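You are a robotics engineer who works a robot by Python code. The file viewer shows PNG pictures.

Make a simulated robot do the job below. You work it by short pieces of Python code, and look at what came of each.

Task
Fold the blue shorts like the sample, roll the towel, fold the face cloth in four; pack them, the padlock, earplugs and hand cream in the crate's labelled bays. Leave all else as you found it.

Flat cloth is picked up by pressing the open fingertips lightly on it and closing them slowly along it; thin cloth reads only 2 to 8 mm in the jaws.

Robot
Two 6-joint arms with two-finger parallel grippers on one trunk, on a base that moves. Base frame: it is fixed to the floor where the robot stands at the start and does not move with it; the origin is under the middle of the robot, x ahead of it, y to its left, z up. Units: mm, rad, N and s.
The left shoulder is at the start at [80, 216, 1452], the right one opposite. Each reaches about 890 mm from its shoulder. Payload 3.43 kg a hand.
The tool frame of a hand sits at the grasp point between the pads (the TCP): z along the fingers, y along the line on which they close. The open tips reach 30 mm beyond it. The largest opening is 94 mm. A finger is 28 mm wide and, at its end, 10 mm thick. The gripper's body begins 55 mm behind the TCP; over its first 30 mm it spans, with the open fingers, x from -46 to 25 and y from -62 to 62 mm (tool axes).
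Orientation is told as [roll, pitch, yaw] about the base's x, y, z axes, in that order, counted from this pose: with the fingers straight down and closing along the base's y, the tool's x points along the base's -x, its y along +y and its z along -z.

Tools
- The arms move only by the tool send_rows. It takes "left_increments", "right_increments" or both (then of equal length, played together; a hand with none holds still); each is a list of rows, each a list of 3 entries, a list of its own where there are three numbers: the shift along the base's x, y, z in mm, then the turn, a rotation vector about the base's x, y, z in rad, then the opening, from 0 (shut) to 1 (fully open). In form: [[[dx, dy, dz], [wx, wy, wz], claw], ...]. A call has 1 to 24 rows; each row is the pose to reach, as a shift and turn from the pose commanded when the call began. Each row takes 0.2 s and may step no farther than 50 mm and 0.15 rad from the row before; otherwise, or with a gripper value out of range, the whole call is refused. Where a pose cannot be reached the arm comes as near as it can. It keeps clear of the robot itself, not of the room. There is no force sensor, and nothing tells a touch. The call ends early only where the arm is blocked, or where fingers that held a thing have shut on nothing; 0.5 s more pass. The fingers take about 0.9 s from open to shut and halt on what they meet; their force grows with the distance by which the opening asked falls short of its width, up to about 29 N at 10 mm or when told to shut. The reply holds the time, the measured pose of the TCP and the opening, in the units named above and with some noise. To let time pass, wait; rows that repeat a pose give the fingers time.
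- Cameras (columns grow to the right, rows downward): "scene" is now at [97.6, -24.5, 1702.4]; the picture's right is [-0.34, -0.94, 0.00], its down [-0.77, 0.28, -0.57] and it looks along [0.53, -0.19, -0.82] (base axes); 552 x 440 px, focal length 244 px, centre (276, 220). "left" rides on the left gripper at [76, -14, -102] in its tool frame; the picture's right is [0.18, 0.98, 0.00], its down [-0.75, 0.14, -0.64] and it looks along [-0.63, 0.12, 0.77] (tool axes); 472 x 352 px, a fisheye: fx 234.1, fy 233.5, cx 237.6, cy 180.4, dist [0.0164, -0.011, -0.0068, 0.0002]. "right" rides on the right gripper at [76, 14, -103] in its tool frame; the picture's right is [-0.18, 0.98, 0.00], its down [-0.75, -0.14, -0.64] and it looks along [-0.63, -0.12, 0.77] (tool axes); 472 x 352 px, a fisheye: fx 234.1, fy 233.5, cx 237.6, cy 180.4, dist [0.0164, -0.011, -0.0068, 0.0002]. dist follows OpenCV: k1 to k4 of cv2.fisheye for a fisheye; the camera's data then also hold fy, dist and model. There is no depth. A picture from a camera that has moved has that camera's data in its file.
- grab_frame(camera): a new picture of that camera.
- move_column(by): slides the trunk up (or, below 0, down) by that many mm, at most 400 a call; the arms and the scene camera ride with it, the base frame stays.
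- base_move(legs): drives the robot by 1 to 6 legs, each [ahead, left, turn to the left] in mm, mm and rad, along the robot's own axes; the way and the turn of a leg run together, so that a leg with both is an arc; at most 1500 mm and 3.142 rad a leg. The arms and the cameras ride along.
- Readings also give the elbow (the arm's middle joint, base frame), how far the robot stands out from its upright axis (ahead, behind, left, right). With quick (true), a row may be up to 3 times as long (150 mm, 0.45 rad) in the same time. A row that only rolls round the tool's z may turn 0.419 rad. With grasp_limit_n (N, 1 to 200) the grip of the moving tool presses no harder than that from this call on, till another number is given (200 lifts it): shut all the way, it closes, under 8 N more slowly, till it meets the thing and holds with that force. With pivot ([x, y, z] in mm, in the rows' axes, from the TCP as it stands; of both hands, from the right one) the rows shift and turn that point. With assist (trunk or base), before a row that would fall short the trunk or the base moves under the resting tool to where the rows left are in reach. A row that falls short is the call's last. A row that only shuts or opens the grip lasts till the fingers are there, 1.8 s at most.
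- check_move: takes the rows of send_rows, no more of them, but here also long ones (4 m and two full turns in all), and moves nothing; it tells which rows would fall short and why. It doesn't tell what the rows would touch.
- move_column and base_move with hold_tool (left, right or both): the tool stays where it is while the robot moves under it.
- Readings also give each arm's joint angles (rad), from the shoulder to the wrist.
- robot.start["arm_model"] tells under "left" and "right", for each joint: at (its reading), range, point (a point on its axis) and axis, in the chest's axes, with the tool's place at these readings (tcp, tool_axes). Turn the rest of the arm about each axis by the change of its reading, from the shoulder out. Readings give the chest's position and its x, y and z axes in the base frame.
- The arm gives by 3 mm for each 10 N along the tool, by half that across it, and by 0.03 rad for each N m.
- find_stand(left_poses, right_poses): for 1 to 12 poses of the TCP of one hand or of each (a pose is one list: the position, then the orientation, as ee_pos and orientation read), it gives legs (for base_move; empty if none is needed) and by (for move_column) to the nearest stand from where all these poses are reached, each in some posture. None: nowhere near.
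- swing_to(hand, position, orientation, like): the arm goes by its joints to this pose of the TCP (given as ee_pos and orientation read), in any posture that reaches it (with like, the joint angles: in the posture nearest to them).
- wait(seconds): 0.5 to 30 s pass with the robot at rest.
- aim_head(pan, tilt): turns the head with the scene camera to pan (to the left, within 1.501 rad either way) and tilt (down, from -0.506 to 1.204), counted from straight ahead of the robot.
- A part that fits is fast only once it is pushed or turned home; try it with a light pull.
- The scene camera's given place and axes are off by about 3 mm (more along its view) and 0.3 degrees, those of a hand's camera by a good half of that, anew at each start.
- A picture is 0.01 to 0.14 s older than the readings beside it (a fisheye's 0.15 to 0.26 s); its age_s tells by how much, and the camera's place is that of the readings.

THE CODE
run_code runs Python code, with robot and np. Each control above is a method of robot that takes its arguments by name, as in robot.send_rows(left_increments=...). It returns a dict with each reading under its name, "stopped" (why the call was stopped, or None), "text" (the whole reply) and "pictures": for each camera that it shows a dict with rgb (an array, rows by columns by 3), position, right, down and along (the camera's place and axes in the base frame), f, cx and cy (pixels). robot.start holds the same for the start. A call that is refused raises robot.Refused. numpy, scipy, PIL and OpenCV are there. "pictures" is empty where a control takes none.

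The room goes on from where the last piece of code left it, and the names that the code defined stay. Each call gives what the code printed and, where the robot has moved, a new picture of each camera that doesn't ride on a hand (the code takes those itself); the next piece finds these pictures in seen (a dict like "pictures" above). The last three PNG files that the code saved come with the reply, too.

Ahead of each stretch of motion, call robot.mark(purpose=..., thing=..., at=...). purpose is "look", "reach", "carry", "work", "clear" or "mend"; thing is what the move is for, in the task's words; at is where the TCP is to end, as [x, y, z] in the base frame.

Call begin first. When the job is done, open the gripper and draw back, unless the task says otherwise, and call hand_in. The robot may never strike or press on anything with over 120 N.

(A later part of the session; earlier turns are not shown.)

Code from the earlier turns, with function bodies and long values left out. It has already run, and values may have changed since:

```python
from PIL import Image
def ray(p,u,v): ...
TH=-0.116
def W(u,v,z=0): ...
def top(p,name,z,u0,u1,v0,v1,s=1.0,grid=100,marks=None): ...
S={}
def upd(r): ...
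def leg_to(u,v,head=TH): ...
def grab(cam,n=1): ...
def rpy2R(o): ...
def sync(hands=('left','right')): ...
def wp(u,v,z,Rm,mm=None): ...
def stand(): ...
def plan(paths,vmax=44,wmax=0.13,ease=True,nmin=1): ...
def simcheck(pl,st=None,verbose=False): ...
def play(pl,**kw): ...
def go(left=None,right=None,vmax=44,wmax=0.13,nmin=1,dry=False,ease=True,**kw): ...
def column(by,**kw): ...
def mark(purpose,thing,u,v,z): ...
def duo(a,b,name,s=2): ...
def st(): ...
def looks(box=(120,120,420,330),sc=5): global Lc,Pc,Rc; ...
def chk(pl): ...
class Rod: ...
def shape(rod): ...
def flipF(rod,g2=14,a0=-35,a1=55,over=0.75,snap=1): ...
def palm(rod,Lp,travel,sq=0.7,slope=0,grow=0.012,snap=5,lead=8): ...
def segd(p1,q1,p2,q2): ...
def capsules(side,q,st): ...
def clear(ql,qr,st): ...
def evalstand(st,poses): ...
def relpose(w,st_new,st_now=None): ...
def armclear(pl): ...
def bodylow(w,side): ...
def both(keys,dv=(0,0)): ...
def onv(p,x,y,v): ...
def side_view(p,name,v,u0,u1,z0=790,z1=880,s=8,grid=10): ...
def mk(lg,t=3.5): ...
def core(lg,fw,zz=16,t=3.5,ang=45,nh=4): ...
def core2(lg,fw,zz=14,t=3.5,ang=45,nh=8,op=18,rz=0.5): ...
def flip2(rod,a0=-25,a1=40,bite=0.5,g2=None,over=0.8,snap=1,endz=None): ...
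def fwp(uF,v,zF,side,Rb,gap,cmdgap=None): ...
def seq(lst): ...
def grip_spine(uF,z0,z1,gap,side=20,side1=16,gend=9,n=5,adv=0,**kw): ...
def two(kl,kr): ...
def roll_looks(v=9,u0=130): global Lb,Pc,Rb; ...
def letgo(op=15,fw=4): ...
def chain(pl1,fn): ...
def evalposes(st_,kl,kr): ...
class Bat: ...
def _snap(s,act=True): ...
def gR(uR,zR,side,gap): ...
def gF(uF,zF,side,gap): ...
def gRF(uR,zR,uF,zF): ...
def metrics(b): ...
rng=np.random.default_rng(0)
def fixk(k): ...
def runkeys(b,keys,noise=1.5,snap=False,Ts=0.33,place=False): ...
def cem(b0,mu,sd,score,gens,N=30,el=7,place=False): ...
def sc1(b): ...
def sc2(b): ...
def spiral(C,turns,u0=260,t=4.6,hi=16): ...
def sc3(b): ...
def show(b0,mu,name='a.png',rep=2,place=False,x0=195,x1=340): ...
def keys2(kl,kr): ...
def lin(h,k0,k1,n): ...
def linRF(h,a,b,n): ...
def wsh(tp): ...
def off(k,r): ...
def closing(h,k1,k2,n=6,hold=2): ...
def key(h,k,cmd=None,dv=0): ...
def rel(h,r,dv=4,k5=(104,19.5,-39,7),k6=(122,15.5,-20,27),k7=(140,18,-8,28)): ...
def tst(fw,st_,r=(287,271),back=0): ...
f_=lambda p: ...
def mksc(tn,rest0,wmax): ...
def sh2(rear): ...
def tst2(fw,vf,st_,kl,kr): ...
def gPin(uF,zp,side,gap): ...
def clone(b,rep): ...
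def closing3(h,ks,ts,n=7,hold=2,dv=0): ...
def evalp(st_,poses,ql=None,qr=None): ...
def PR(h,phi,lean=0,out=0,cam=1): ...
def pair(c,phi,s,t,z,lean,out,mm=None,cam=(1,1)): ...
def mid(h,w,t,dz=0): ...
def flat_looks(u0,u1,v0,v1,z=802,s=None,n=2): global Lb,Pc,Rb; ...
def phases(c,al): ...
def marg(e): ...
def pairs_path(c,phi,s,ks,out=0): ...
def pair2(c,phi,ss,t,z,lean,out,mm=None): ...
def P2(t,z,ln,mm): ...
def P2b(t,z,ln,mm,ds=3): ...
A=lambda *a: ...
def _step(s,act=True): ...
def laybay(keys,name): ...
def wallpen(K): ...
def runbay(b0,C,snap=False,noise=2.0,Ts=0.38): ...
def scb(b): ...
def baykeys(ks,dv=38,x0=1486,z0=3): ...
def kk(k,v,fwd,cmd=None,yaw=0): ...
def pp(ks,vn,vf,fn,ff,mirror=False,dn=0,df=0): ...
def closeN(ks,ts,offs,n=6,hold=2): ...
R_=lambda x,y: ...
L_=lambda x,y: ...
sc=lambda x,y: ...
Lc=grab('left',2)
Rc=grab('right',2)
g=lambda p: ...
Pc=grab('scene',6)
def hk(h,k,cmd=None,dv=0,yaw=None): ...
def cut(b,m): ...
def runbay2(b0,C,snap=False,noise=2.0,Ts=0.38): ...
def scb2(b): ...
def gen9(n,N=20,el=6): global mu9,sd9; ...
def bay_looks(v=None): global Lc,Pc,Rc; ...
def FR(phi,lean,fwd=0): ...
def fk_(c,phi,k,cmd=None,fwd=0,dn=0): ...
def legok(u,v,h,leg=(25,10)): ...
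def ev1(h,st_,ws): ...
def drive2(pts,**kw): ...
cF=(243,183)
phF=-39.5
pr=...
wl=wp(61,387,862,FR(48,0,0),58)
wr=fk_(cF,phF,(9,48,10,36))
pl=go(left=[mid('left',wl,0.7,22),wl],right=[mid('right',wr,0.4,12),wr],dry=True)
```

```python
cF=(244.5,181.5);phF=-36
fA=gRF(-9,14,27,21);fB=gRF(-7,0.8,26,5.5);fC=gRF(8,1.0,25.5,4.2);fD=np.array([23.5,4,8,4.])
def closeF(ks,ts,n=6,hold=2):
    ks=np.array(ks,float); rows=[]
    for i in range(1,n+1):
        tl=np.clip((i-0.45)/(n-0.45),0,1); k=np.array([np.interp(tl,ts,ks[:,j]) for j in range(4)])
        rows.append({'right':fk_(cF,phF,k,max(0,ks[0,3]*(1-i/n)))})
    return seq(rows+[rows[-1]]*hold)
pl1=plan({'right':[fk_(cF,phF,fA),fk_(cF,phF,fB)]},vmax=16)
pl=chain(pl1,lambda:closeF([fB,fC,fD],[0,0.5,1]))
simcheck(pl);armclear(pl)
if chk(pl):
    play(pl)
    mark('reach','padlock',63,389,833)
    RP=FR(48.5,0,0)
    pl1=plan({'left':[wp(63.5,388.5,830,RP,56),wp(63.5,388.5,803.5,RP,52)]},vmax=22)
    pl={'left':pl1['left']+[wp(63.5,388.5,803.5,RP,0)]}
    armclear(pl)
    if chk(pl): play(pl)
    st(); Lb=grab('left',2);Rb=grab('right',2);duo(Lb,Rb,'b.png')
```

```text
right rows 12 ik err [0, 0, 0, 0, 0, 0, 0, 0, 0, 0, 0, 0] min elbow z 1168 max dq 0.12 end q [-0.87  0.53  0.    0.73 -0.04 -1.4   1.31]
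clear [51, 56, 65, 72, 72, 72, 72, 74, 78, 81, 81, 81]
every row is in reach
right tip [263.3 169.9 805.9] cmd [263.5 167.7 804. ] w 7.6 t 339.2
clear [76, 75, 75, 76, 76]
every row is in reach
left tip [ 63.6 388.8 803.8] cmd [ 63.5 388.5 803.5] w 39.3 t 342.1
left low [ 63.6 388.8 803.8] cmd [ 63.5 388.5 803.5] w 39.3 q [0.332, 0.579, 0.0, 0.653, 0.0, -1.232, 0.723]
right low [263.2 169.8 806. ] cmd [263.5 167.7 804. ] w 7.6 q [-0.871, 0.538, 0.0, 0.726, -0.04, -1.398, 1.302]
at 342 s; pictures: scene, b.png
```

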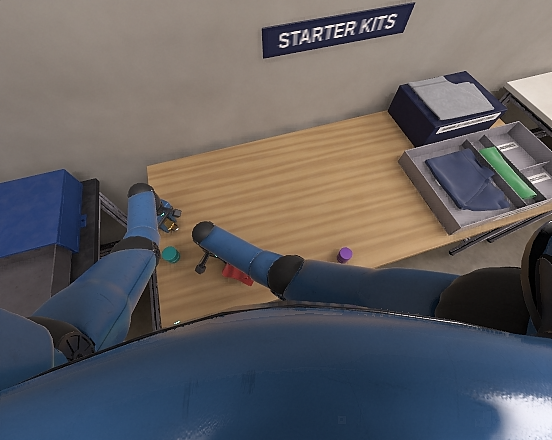

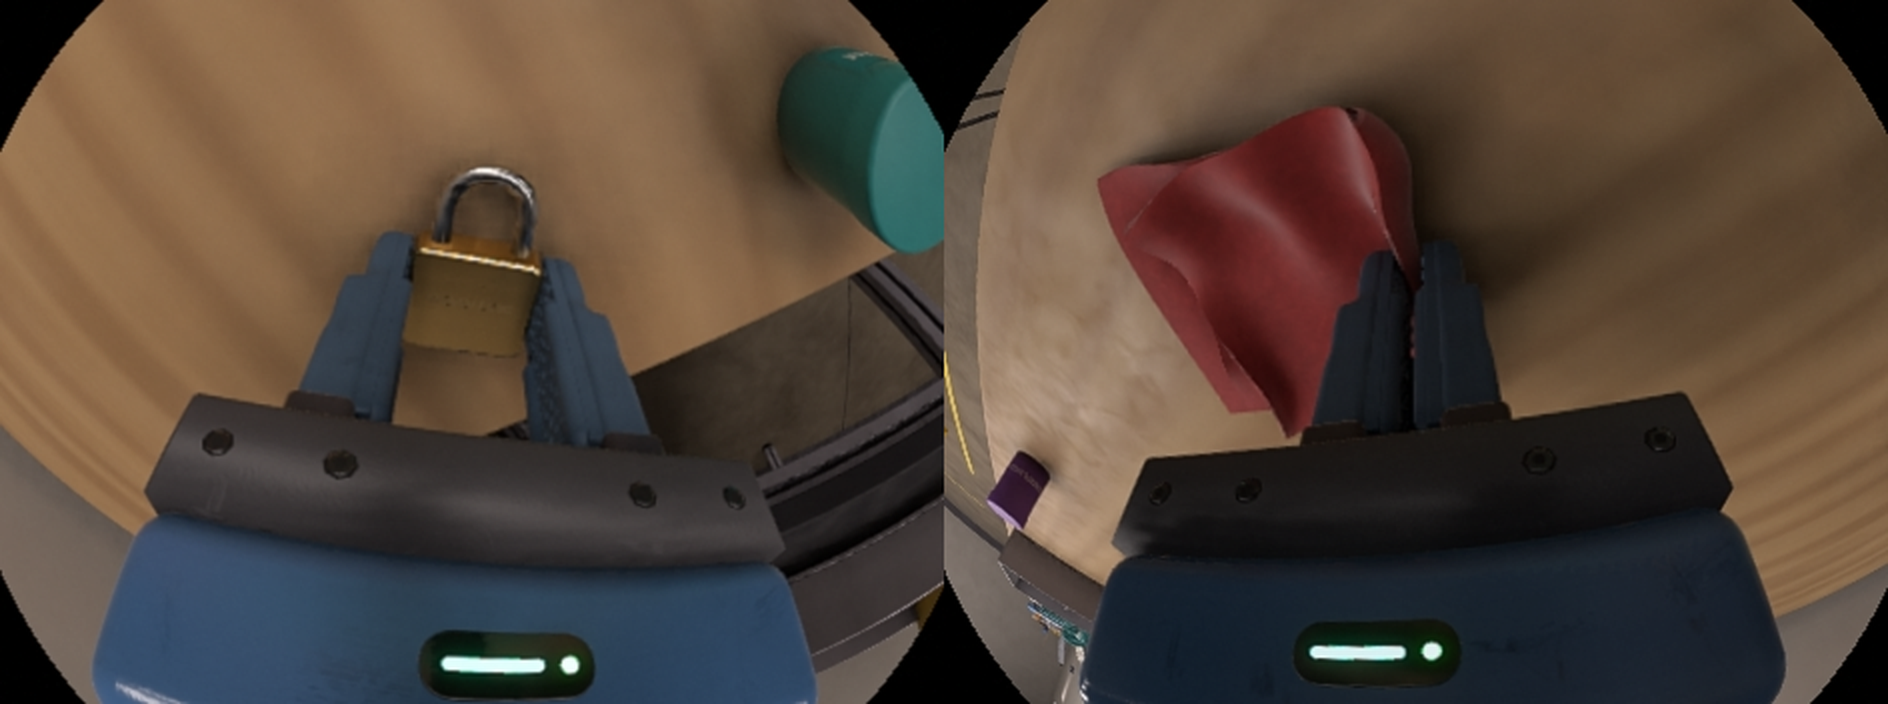

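```python
def rk(u,z,lean,fwd=0,cmd=0,v=90): return wp(u,v,800+z,FR(0,lean,fwd),cmd)
for st_ in [(1540,-235,-0.5,1462),(1500,-235,-0.5,1462),(1520,-240,-0.4,1462),(1540,-255,-0.3,1462),(1520,-240,-0.4,1500)]:
    R1=[rk(1700,200,15,12)];R2=[rk(1735,125,12,2),rk(1680,75,20),rk(1622,10,22),rk(1610,90,15)]
    L1=[wp(1560,320,975,FR(0,0,6),0)];L2=[wp(1630,345,z,FR(0,0,0),0) for z in (900,808)]
    print(st_,legok(*st_[:3],leg=(1775,10)),ev1('right',st_,R1),ev1('right',st_,R2),ev1('left',st_,L1),ev1('left',st_,L2),evalp(st_,[(L1[0],w) for w in R1+R2]))
```

```text
(1540, -235, -0.5, 1462) True (np.float64(0.05), np.float64(2.07), np.float64(-0.89), np.float64(2.79)) (np.float64(0.14), np.float64(1.16), np.float64(-1.08), np.float64(2.4)) (np.float64(0.1), np.float64(1.85), np.float64(0.05), np.float64(2.57)) (np.float64(0.31), np.float64(1.01), np.float64(-0.04), np.float64(2.46)) (-8, 0.05, 1.16, 0.05, -0.73, 2.4)
(1500, -235, -0.5, 1462) True (np.float64(0.08), np.float64(2.11), np.float64(-0.77), np.float64(2.89)) (np.float64(0.16), np.float64(1.25), np.float64(-0.99), np.float64(2.49)) (np.float64(0.11), np.float64(1.78), np.float64(-0.03), np.float64(2.49)) (np.float64(0.34), np.float64(0.87), np.float64(-0.1), np.float64(2.4)) (10, 0.08, 1.25, -0.03, -0.62, 2.49)
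(1520, -240, -0.4, 1462) True (np.float64(0.06), np.float64(2.14), np.float64(-0.76), np.float64(2.82)) (np.float64(0.15), np.float64(1.27), np.float64(-0.96), np.float64(2.42)) (np.float64(0.13), np.float64(1.72), np.float64(-0.1), np.float64(2.52)) (np.float64(0.37), np.float64(0.75), np.float64(-0.18), np.float64(2.42)) (4, 0.06, 1.27, -0.1, -0.59, 2.42)
(1540, -255, -0.3, 1462) True (np.float64(0.04), np.float64(2.14), np.float64(-0.73), np.float64(2.76)) (np.float64(0.13), np.float64(1.25), np.float64(-0.92), np.float64(2.37)) (np.float64(0.16), np.float64(1.62), np.float64(-0.16), np.float64(2.56)) (np.float64(0.43), np.float64(0.45), np.float64(-0.23), np.float64(2.47)) (-4, 0.04, 1.25, -0.16, -0.55, 2.37)
(1520, -240, -0.4, 1500) True (np.float64(0.17), np.float64(2.05), np.float64(-0.76), np.float64(2.78)) (np.float64(0.26), np.float64(1.09), np.float64(-0.96), np.float64(2.38)) (np.float64(0.24), np.float64(1.63), np.float64(-0.1), np.float64(2.51)) (np.float64(0.5), np.float64(0.22), np.float64(-0.18), np.float64(2.42)) (10, 0.17, 1.09, -0.1, -0.59, 2.38)
at 342 s; pictures: none, as the robot has not moved
```

```python
mark('carry','face cloth',1622,90,838)
stC=(1490,-238,-0.45,1462)
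wR=relpose(rk(1705,200,15,12),stC); wL=relpose(wp(1450,320,975,FR(0,0,6),0),stC)
pl=go(left=[wp(64,388,850,RP,0),wp(90,370,915,FR(42,0,2),0),mid('left',wL,0.75,30),wL],
      right=[fk_(cF,phF,(42,48,13,0)),fk_(cF,phF,(72,112,12,0),fwd=2),wp(372,120,968,FR(-12,14,7),0),wR],vmax=34,dry=True); armclear(pl)
print(evalp(stC,[(wp(1450,320,975,FR(0,0,6),0),w) for w in R1+R2]))
if chk(pl):
    play(pl); st(); looks((120,120,400,330),5)
```

```text
left rows 13 ik err [0, 0, 0, 0, 0, 0, 0, 0, 0, 0, 0, 0, 0] min elbow z 1108 max dq 0.17 end q [ 0.14  0.13  0.    1.88 -0.03 -1.91  0.3 ]
right rows 13 ik err [0, 0, 0, 0, 0, 0, 6, 8, 6, 3, 0, 0, 0] min elbow z 1098 max dq 0.2 end q [-0.69 -0.06  0.    2.14 -0.32 -1.92  0.08]
clear [70, 63, 61, 62, 69, 79, 91, 107, 122, 134, 149, 167, 176]
(74, 0.08, 1.3, 0.14, -0.54, 2.5)
right hand would fall short: row 7, 8, 9, 10 (row 7: joint 5 at its end (1 is at the shoulder); short by 16.0 mm and 0.087 rad; another posture of the arm reaches the last pose; with assist the robot looks for a place from which the rows are in reach)
at 342 s; pictures: scene
```

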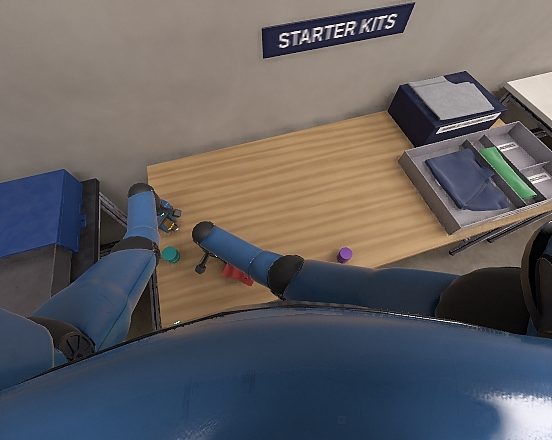

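```python
pl=go(left=[wp(64,388,850,RP,0),wp(90,370,915,FR(42,0,2),0),mid('left',wL,0.75,30),wL],
      right=[fk_(cF,phF,(42,48,13,0)),fk_(cF,phF,(72,108,10,0),fwd=3),wp(385,120,945,FR(-6,10,10),0),wR],vmax=34,dry=True); armclear(pl)
if chk(pl):
    play(pl); st(); looks((120,120,400,330),5)
```

```text
left rows 14 ik err [0, 0, 0, 0, 0, 0, 0, 0, 0, 0, 0, 0, 0, 0] min elbow z 1108 max dq 0.16 end q [ 0.14  0.13  0.    1.88 -0.03 -1.91  0.3 ]
right rows 14 ik err [0, 0, 0, 0, 0, 0, 0, 0, 0, 0, 0, 0, 0, 0] min elbow z 1098 max dq 0.2 end q [-0.69 -0.06  0.    2.14 -0.32 -1.92  0.08]
clear [70, 63, 63, 63, 69, 78, 89, 102, 116, 132, 144, 156, 169, 176]
every row is in reach
left tip [148.  285.5 975.1] cmd [147.5 285.1 975.1] w 39.3 t 346.1
right tip [451.8 125.9 999.3] cmd [ 451.2  124.7 1000.1] w 4.6 t 346.1
left low [151.2 272.9 973.7] cmd [150.7 272.5 973.7] w 39.3 q [0.138, 0.127, 0.0, 1.883, -0.037, -1.913, 0.302]
right low [455.6 113.7 996.8] cmd [455.  112.5 997.5] w 4.6 q [-0.689, -0.056, 0.0, 2.14, -0.319, -1.92, 0.075]
at 347 s; pictures: scene, a.png, b.png
```

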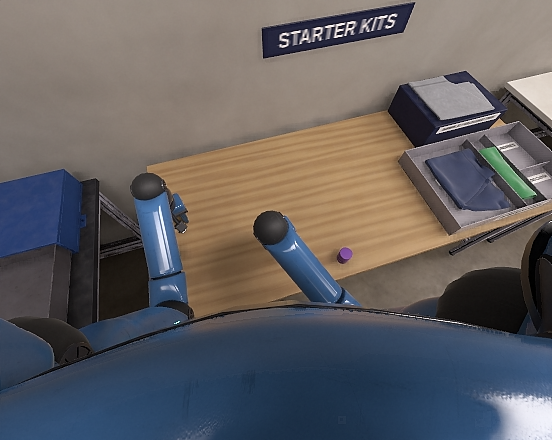

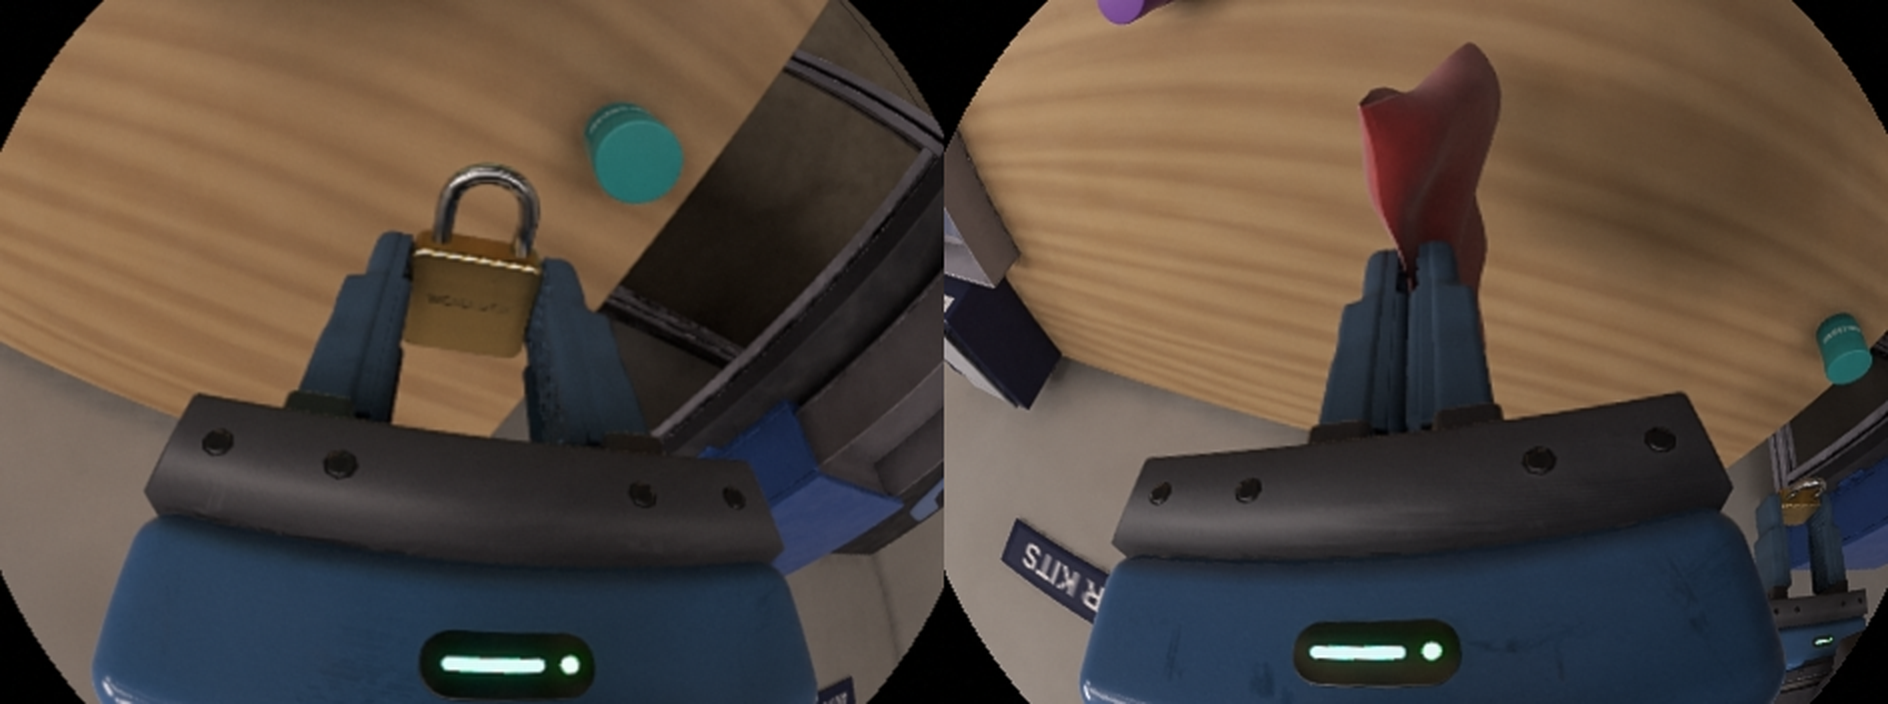

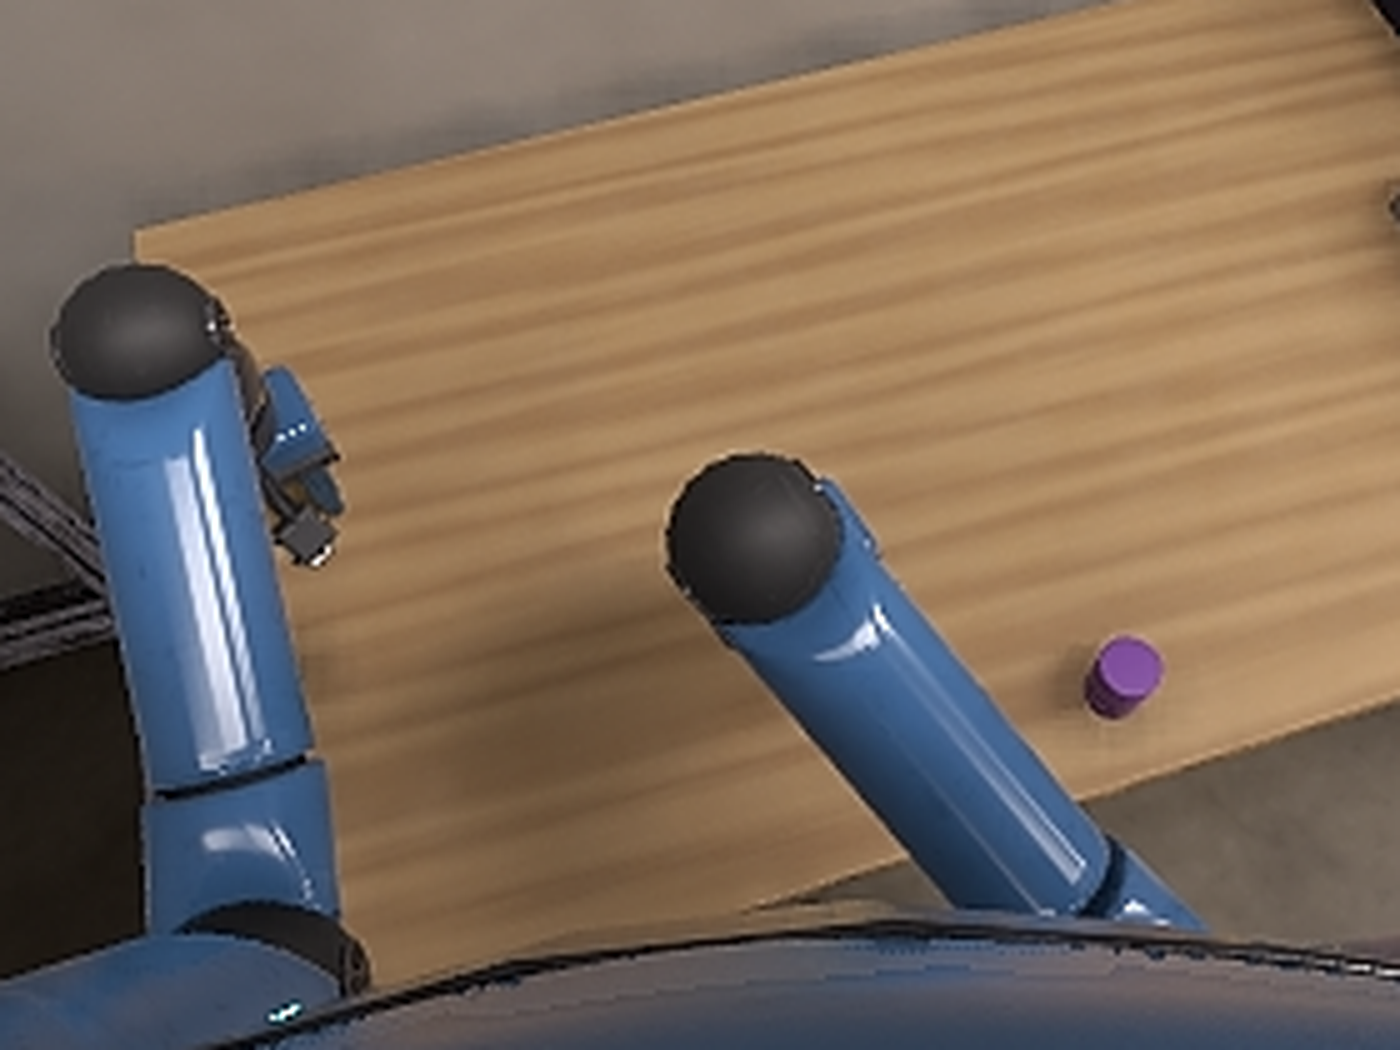

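```python
Rz=grab('right',4)
Image.fromarray(np.clip(255*(Rz['rgb']/170.)**0.7,0,255).astype(np.uint8)).crop((180,10,300,200)).resize((840,1330),Image.LANCZOS).save('a.png')
Image.fromarray(np.clip(255*(Rb['rgb']/170.)**0.7,0,255).astype(np.uint8)).crop((60,35,300,225)).resize((1680,1330),Image.LANCZOS).save('b.png')
p_,R_m=np.array(S['right_ee_pos']),rpy2R(S['right_orientation'])
for nm,px in (('near corner',(1365,100)),('low',(1470,45)),('b',(1500,90)),('far',(1485,240))):
    o,d=ray(Rz,(px[0]-944)/2-0.5,px[1]/2-0.5)
    print(nm,[ (R_m.T@(o+d*s-p_)).round().tolist() for s in (110,130,150,180,220)])
```

```text
near corner [[64.0, 0.0, 5.0], [62.0, -3.0, 25.0], [59.0, -5.0, 45.0], [56.0, -9.0, 74.0], [52.0, -15.0, 114.0]]
low [[72.0, 25.0, 6.0], [71.0, 27.0, 26.0], [71.0, 29.0, 46.0], [70.0, 32.0, 76.0], [68.0, 35.0, 116.0]]
b [[61.0, 30.0, 5.0], [58.0, 33.0, 24.0], [56.0, 35.0, 44.0], [51.0, 39.0, 73.0], [46.0, 45.0, 113.0]]
far [[28.0, 21.0, -4.0], [20.0, 22.0, 14.0], [11.0, 23.0, 32.0], [-2.0, 25.0, 59.0], [-19.0, 28.0, 95.0]]
at 347 s; pictures: a.png, b.png
```

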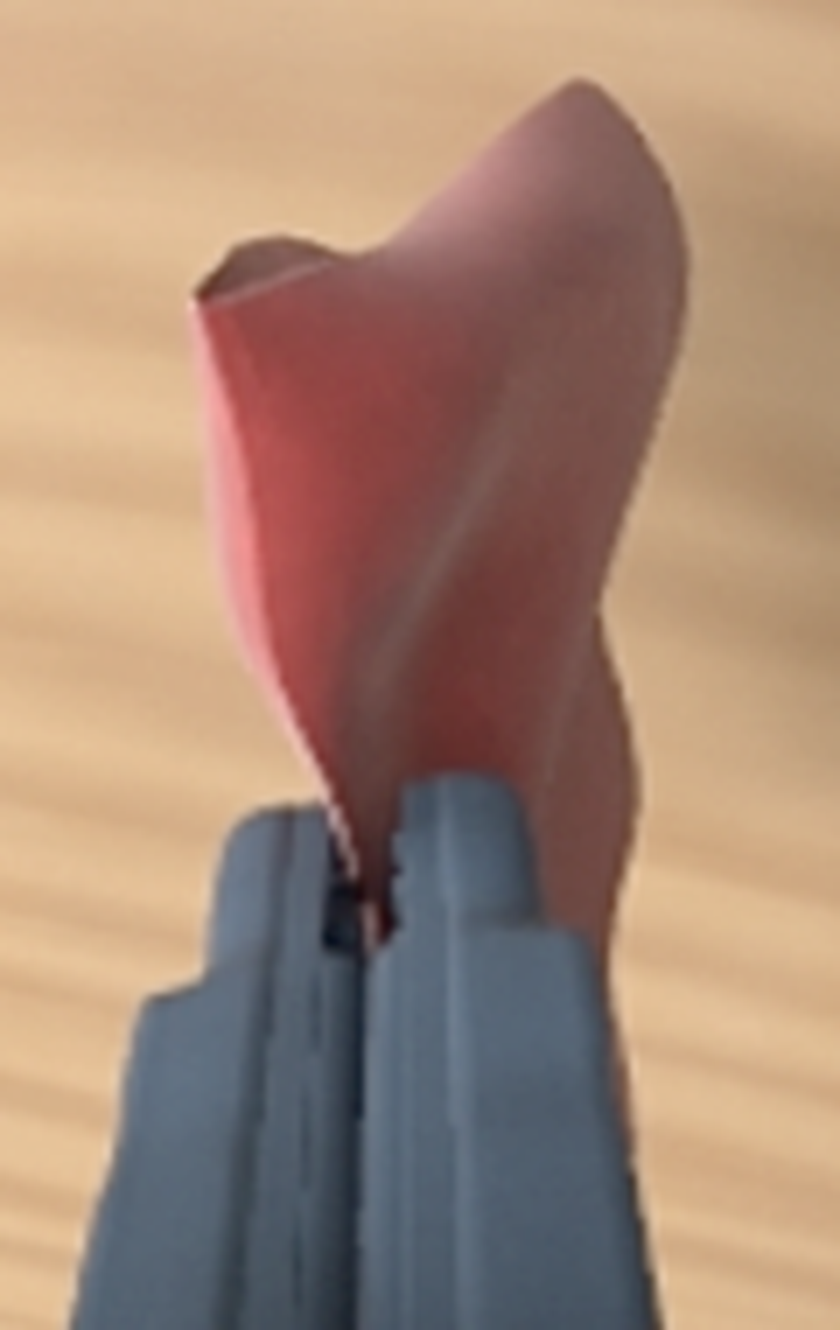

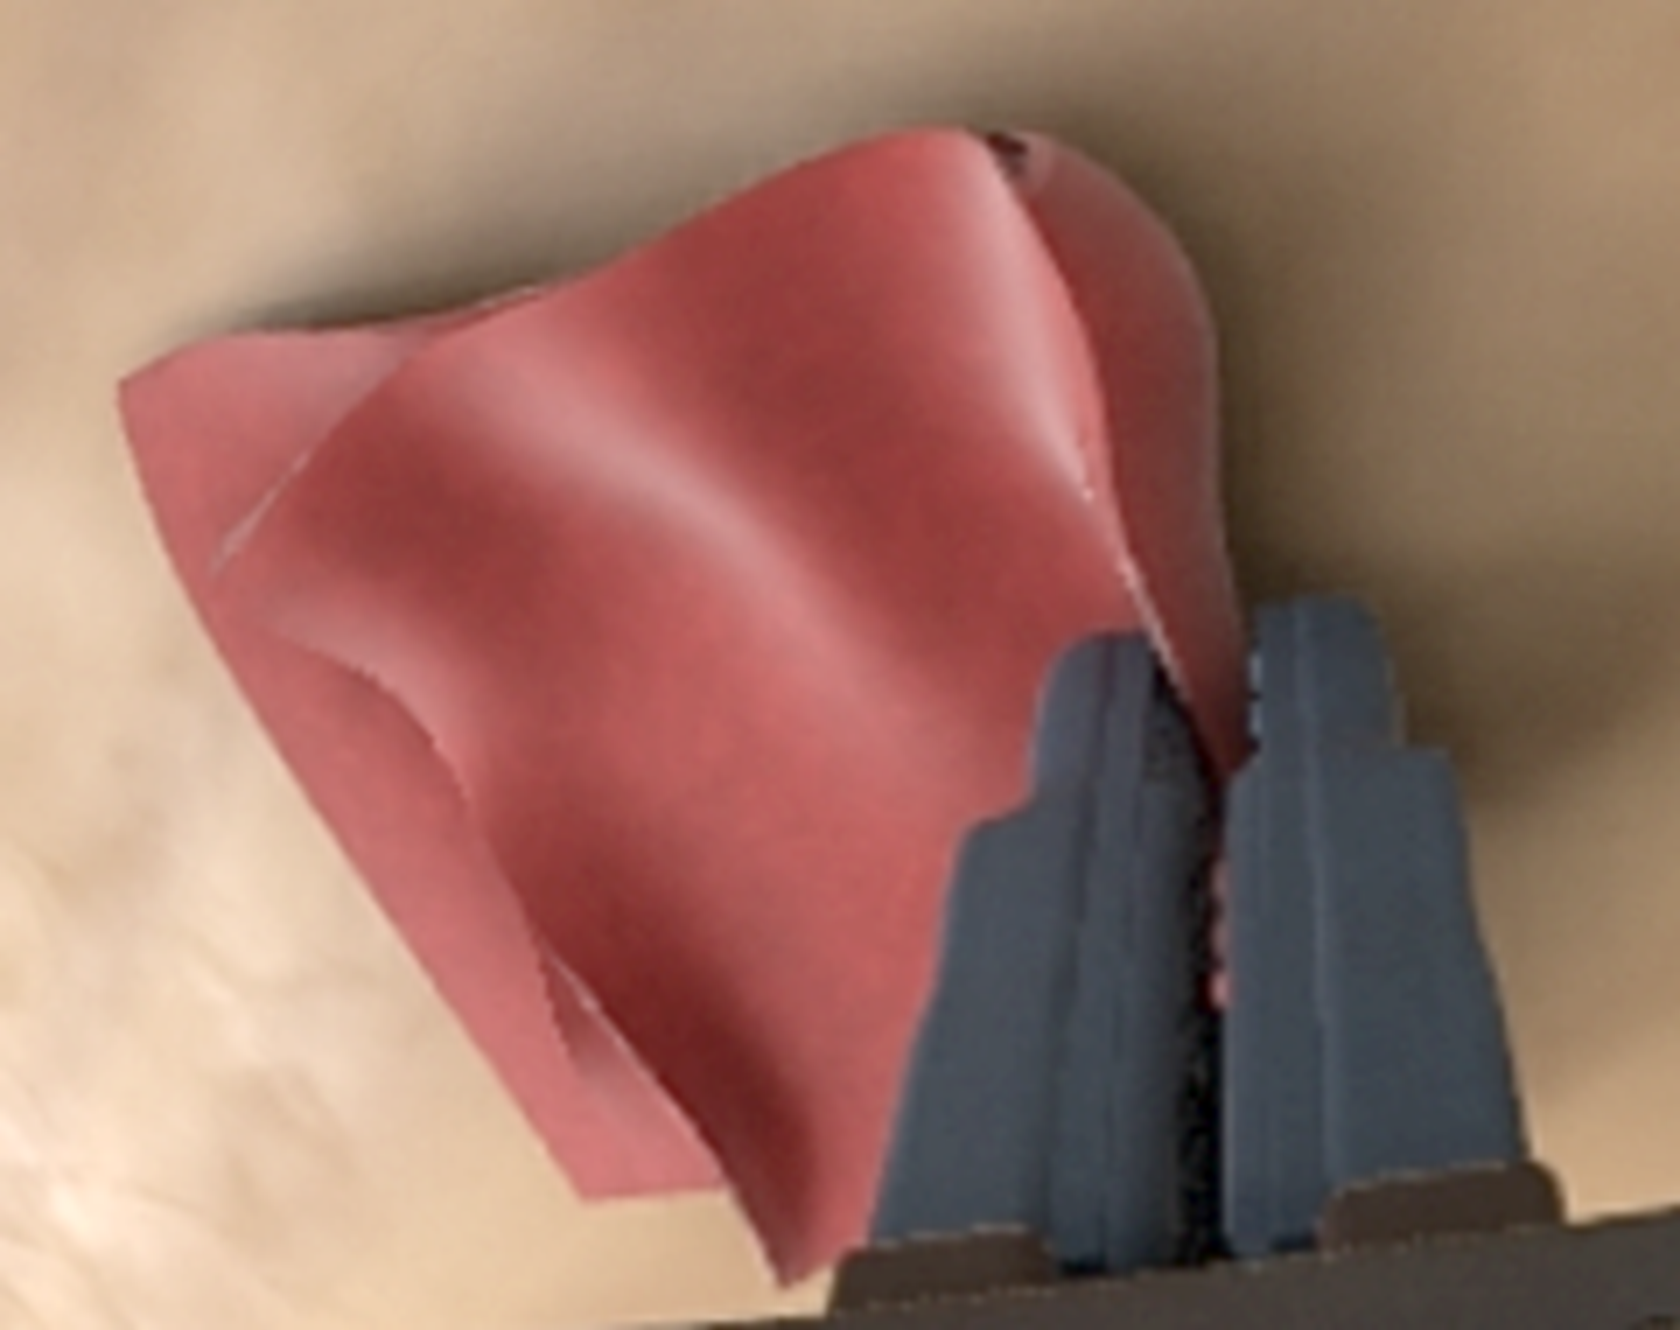

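```python
drive2([(900,-248,-0.325),(1485,-236,-0.45)])
st(); looks((170,110,420,330),6)
Image.fromarray(np.hstack([top(p,None,835,1540,1800,-20,420,2.3,20) for p in (Lc,Rc,Pc)])).save('c.png')
```

```text
base None [1487.4   -260.096   -0.486 1462.1  ] t 353.0
left low [1463.4  285.3  973.6] cmd [1463.4  285.3  973.6] w 39.3 q [0.138, 0.127, 0.0, 1.883, -0.037, -1.911, 0.302]
right low [1713.1   49.2  997.1] cmd [1713.1   49.2  997.1] w 4.6 q [-0.689, -0.058, 0.0, 2.14, -0.318, -1.92, 0.075]
at 354 s; pictures: scene, a.png, b.png, c.png
```

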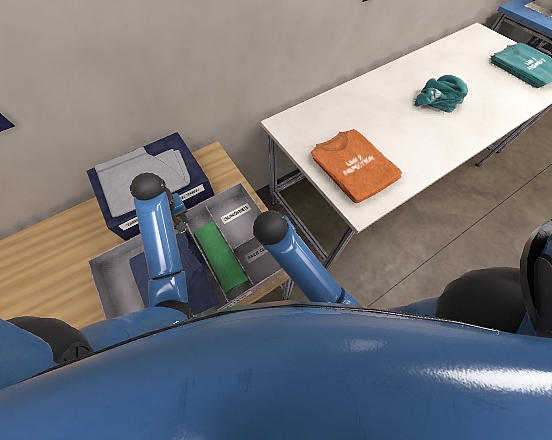

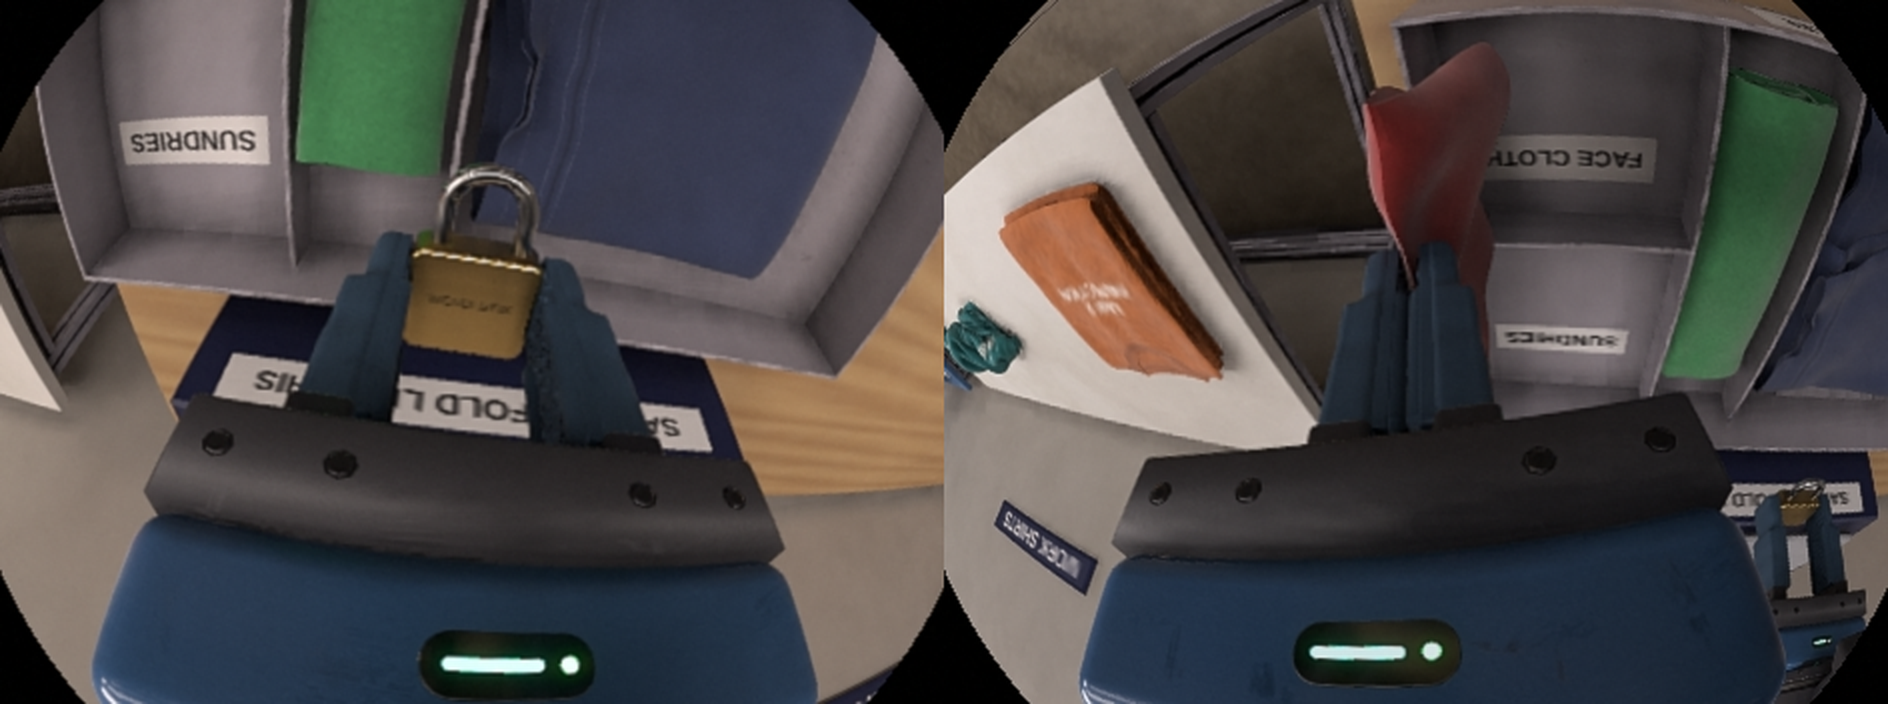

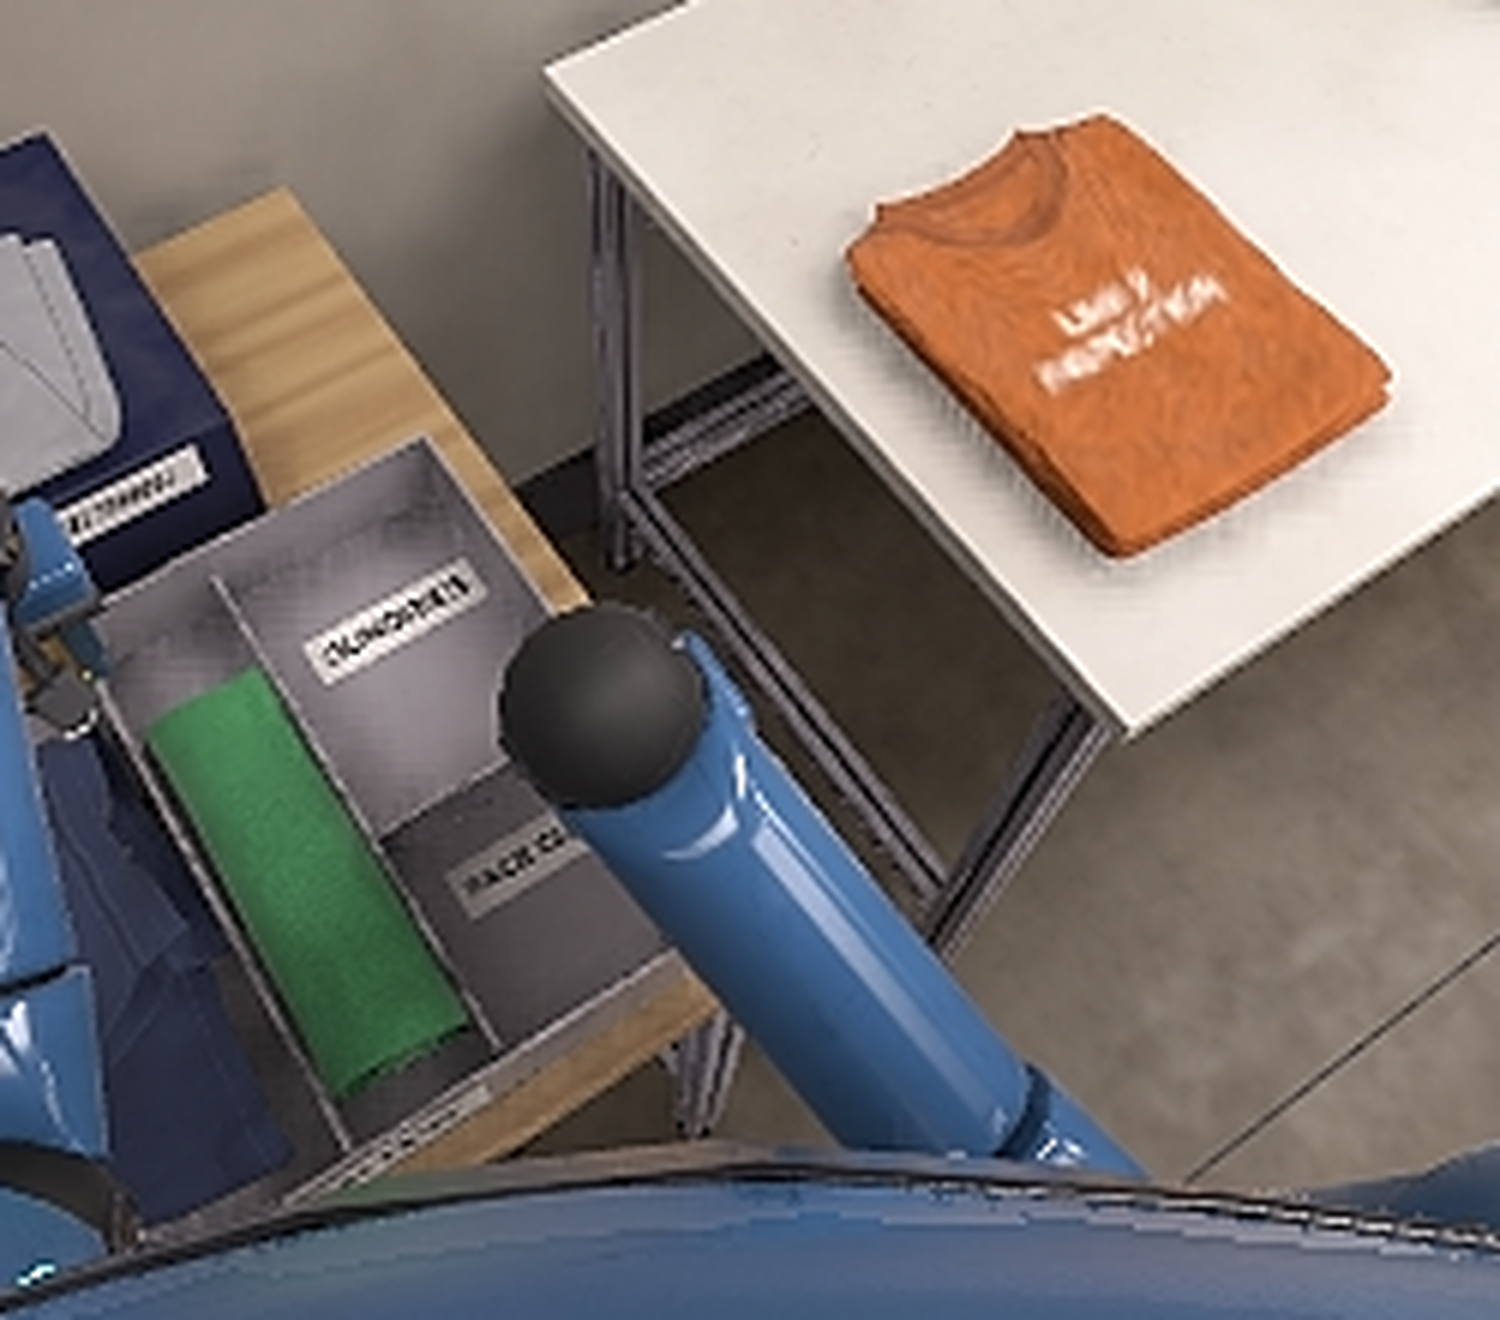

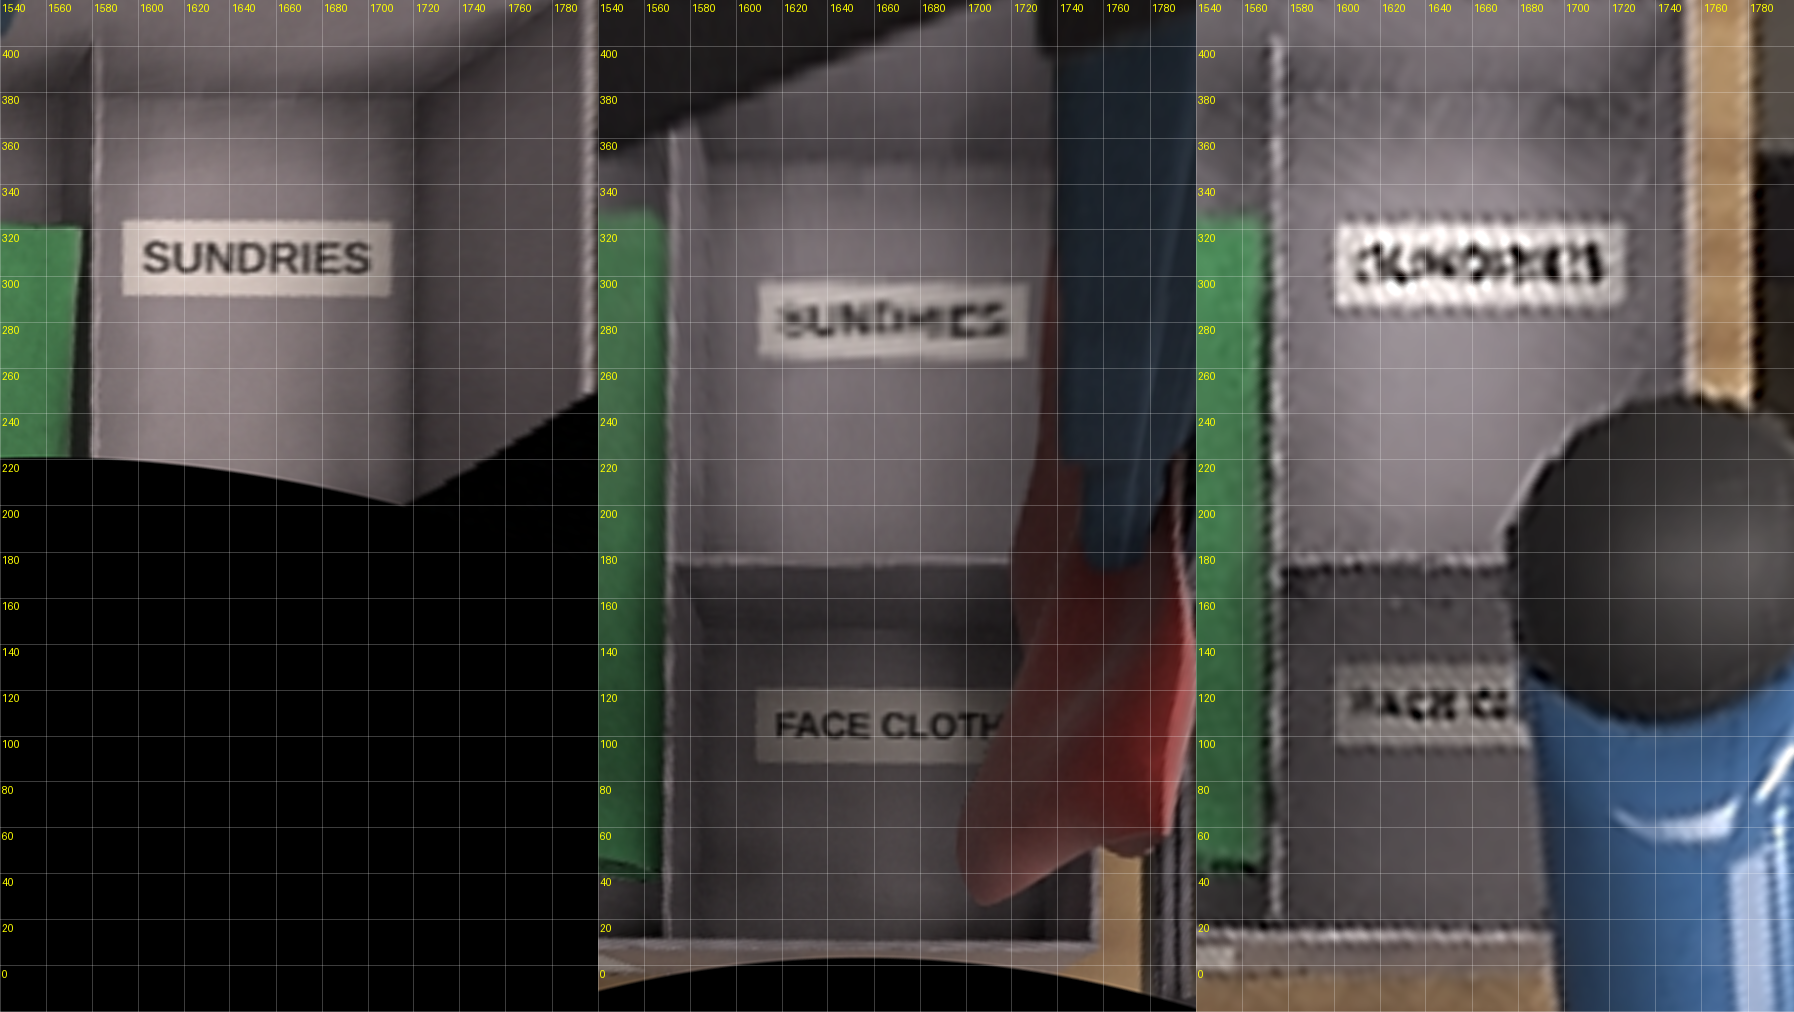

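```python
PF=[];LB=[]
for Lb in (128,120,112):
    for p in ({'lg':10,'mt':0.35,'mc':0.8,'yl':1.3,'mf':2},{'lg':13,'mt':0.5,'mc':0.8,'yl':1.1,'mf':2},{'lg':15,'mt':0.3,'mc':0.7,'yl':1.5,'mf':2}):
        PF.append(p);LB.append(Lb)
bf=Bat(PF,L=240,ds=8.,t=2.4); x0=450;z0=150
for k,Lb in enumerate(LB):
    nb=int(Lb/8)+2
    bf.x[k]=np.array([x0-1.5+1j*(z0+16-8*(nb-i)) for i in range(nb)]+[x0+1j*(z0+16)]+[x0+1.5+1j*(z0+16-8*(i+1)) for i in range(bf.n-nb-1)])
    bf.th0[k,-4:-1]=0.2; bf.th0[k,nb-4:nb-2]=-0.2
bf.g=np.tile(np.array([x0,z0,0,6.]),(bf.K,1)); bf.gap[:]=6; bf.A0,bf.up0=bf.fingers()
bf.move([x0,z0,0,2.],0.3,False); bf.move([x0,z0,12,2.],0.8,False); bf.move(bf.g,0.5,False); print(bf.gap.round(1))
def runF(C,snap=False,noise=2.0,Ts=0.35):
    b=clone(bf,len(C)); b.log=[]; b.walls=[(300,32),(471,67)]; K=np.repeat(C,bf.K,0)+[300,0,0,0]; K[:,:,0]+=rng.normal(0,noise,(b.K,1)); K[:,1:,1]+=rng.normal(0,noise/2,(b.K,1))
    for j in range(K.shape[1]): b.move(K[:,j],Ts,snap)
    b.move(b.g+[0,40,0,0],0.25,False); b.rest(0.6,snap); return b
def mF(b):
    x=b.x; return np.array([x[:,0].real-x[:,-1].real,x.imag.max(1),x.real.min(1)-300,x.real.max(1)-300,x[:,0].real-x[:,3].real,x[:,-1].real-x[:,-4].real,x[:,-1].imag])
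CA=np.array([(152,132,12,2),(135,112,14,2),(112,88,18,2),(85,52,20,2),(55,10,22,2),(47,9,22,26),(38,40,18,26)],float)
CB=np.array([(152,132,12,2),(142,116,12,2),(140,84,14,2),(108,58,20,2),(68,12,24,2),(60,12,24,26),(50,40,18,26)],float)
ims=[]
for C in (CA,CB):
    bx=runF(C[None],True,0); print(mF(bx).round(0)); bx.draw('a.png',sc=1.1,hh=75,x0=295,x1=480); ims.append(np.array(Image.open('a.png')))
Image.fromarray(np.vstack(ims)).save('a.png')
```

```text
[2. 2. 2. 2. 2. 2. 2. 2. 2.]
[[-53.  -7.   4.   0. -36.  27. -12. -12.   8.]
 [ 14.  15.  13.  14.  18.  12.  20.  17.  21.]
 [123. 126.  40. 112. 119.  38. 117. 120.  35.]
 [177. 181. 155. 168. 185. 168. 184. 181. 149.]
 [-24.   8. -15.  24. -23.  24.  23.  24.  24.]
 [ 24.  24.  23.  24.   9.  24.  13.  23.  24.]
 [  1.   4.   9.   3.   1.   4.   1.   1.   4.]]
[[-53.  -7. -13.   0. -36.   9. -12. -12.  -7.]
 [ 14.  15.  11.  14.  18.  27.  20.  17.  26.]
 [123. 126.  52. 112. 119.  46. 117. 120.  52.]
 [177. 181. 160. 168. 185. 156. 184. 181. 161.]
 [-24.   8. -24.  24. -23.  24.  23.  24.  24.]
 [ 24.  24.  23.  24.   9.  24.  13.  23.  24.]
 [  1.   4.  11.   3.   1.   4.   1.   1.   3.]]
at 354 s; pictures: a.png
```

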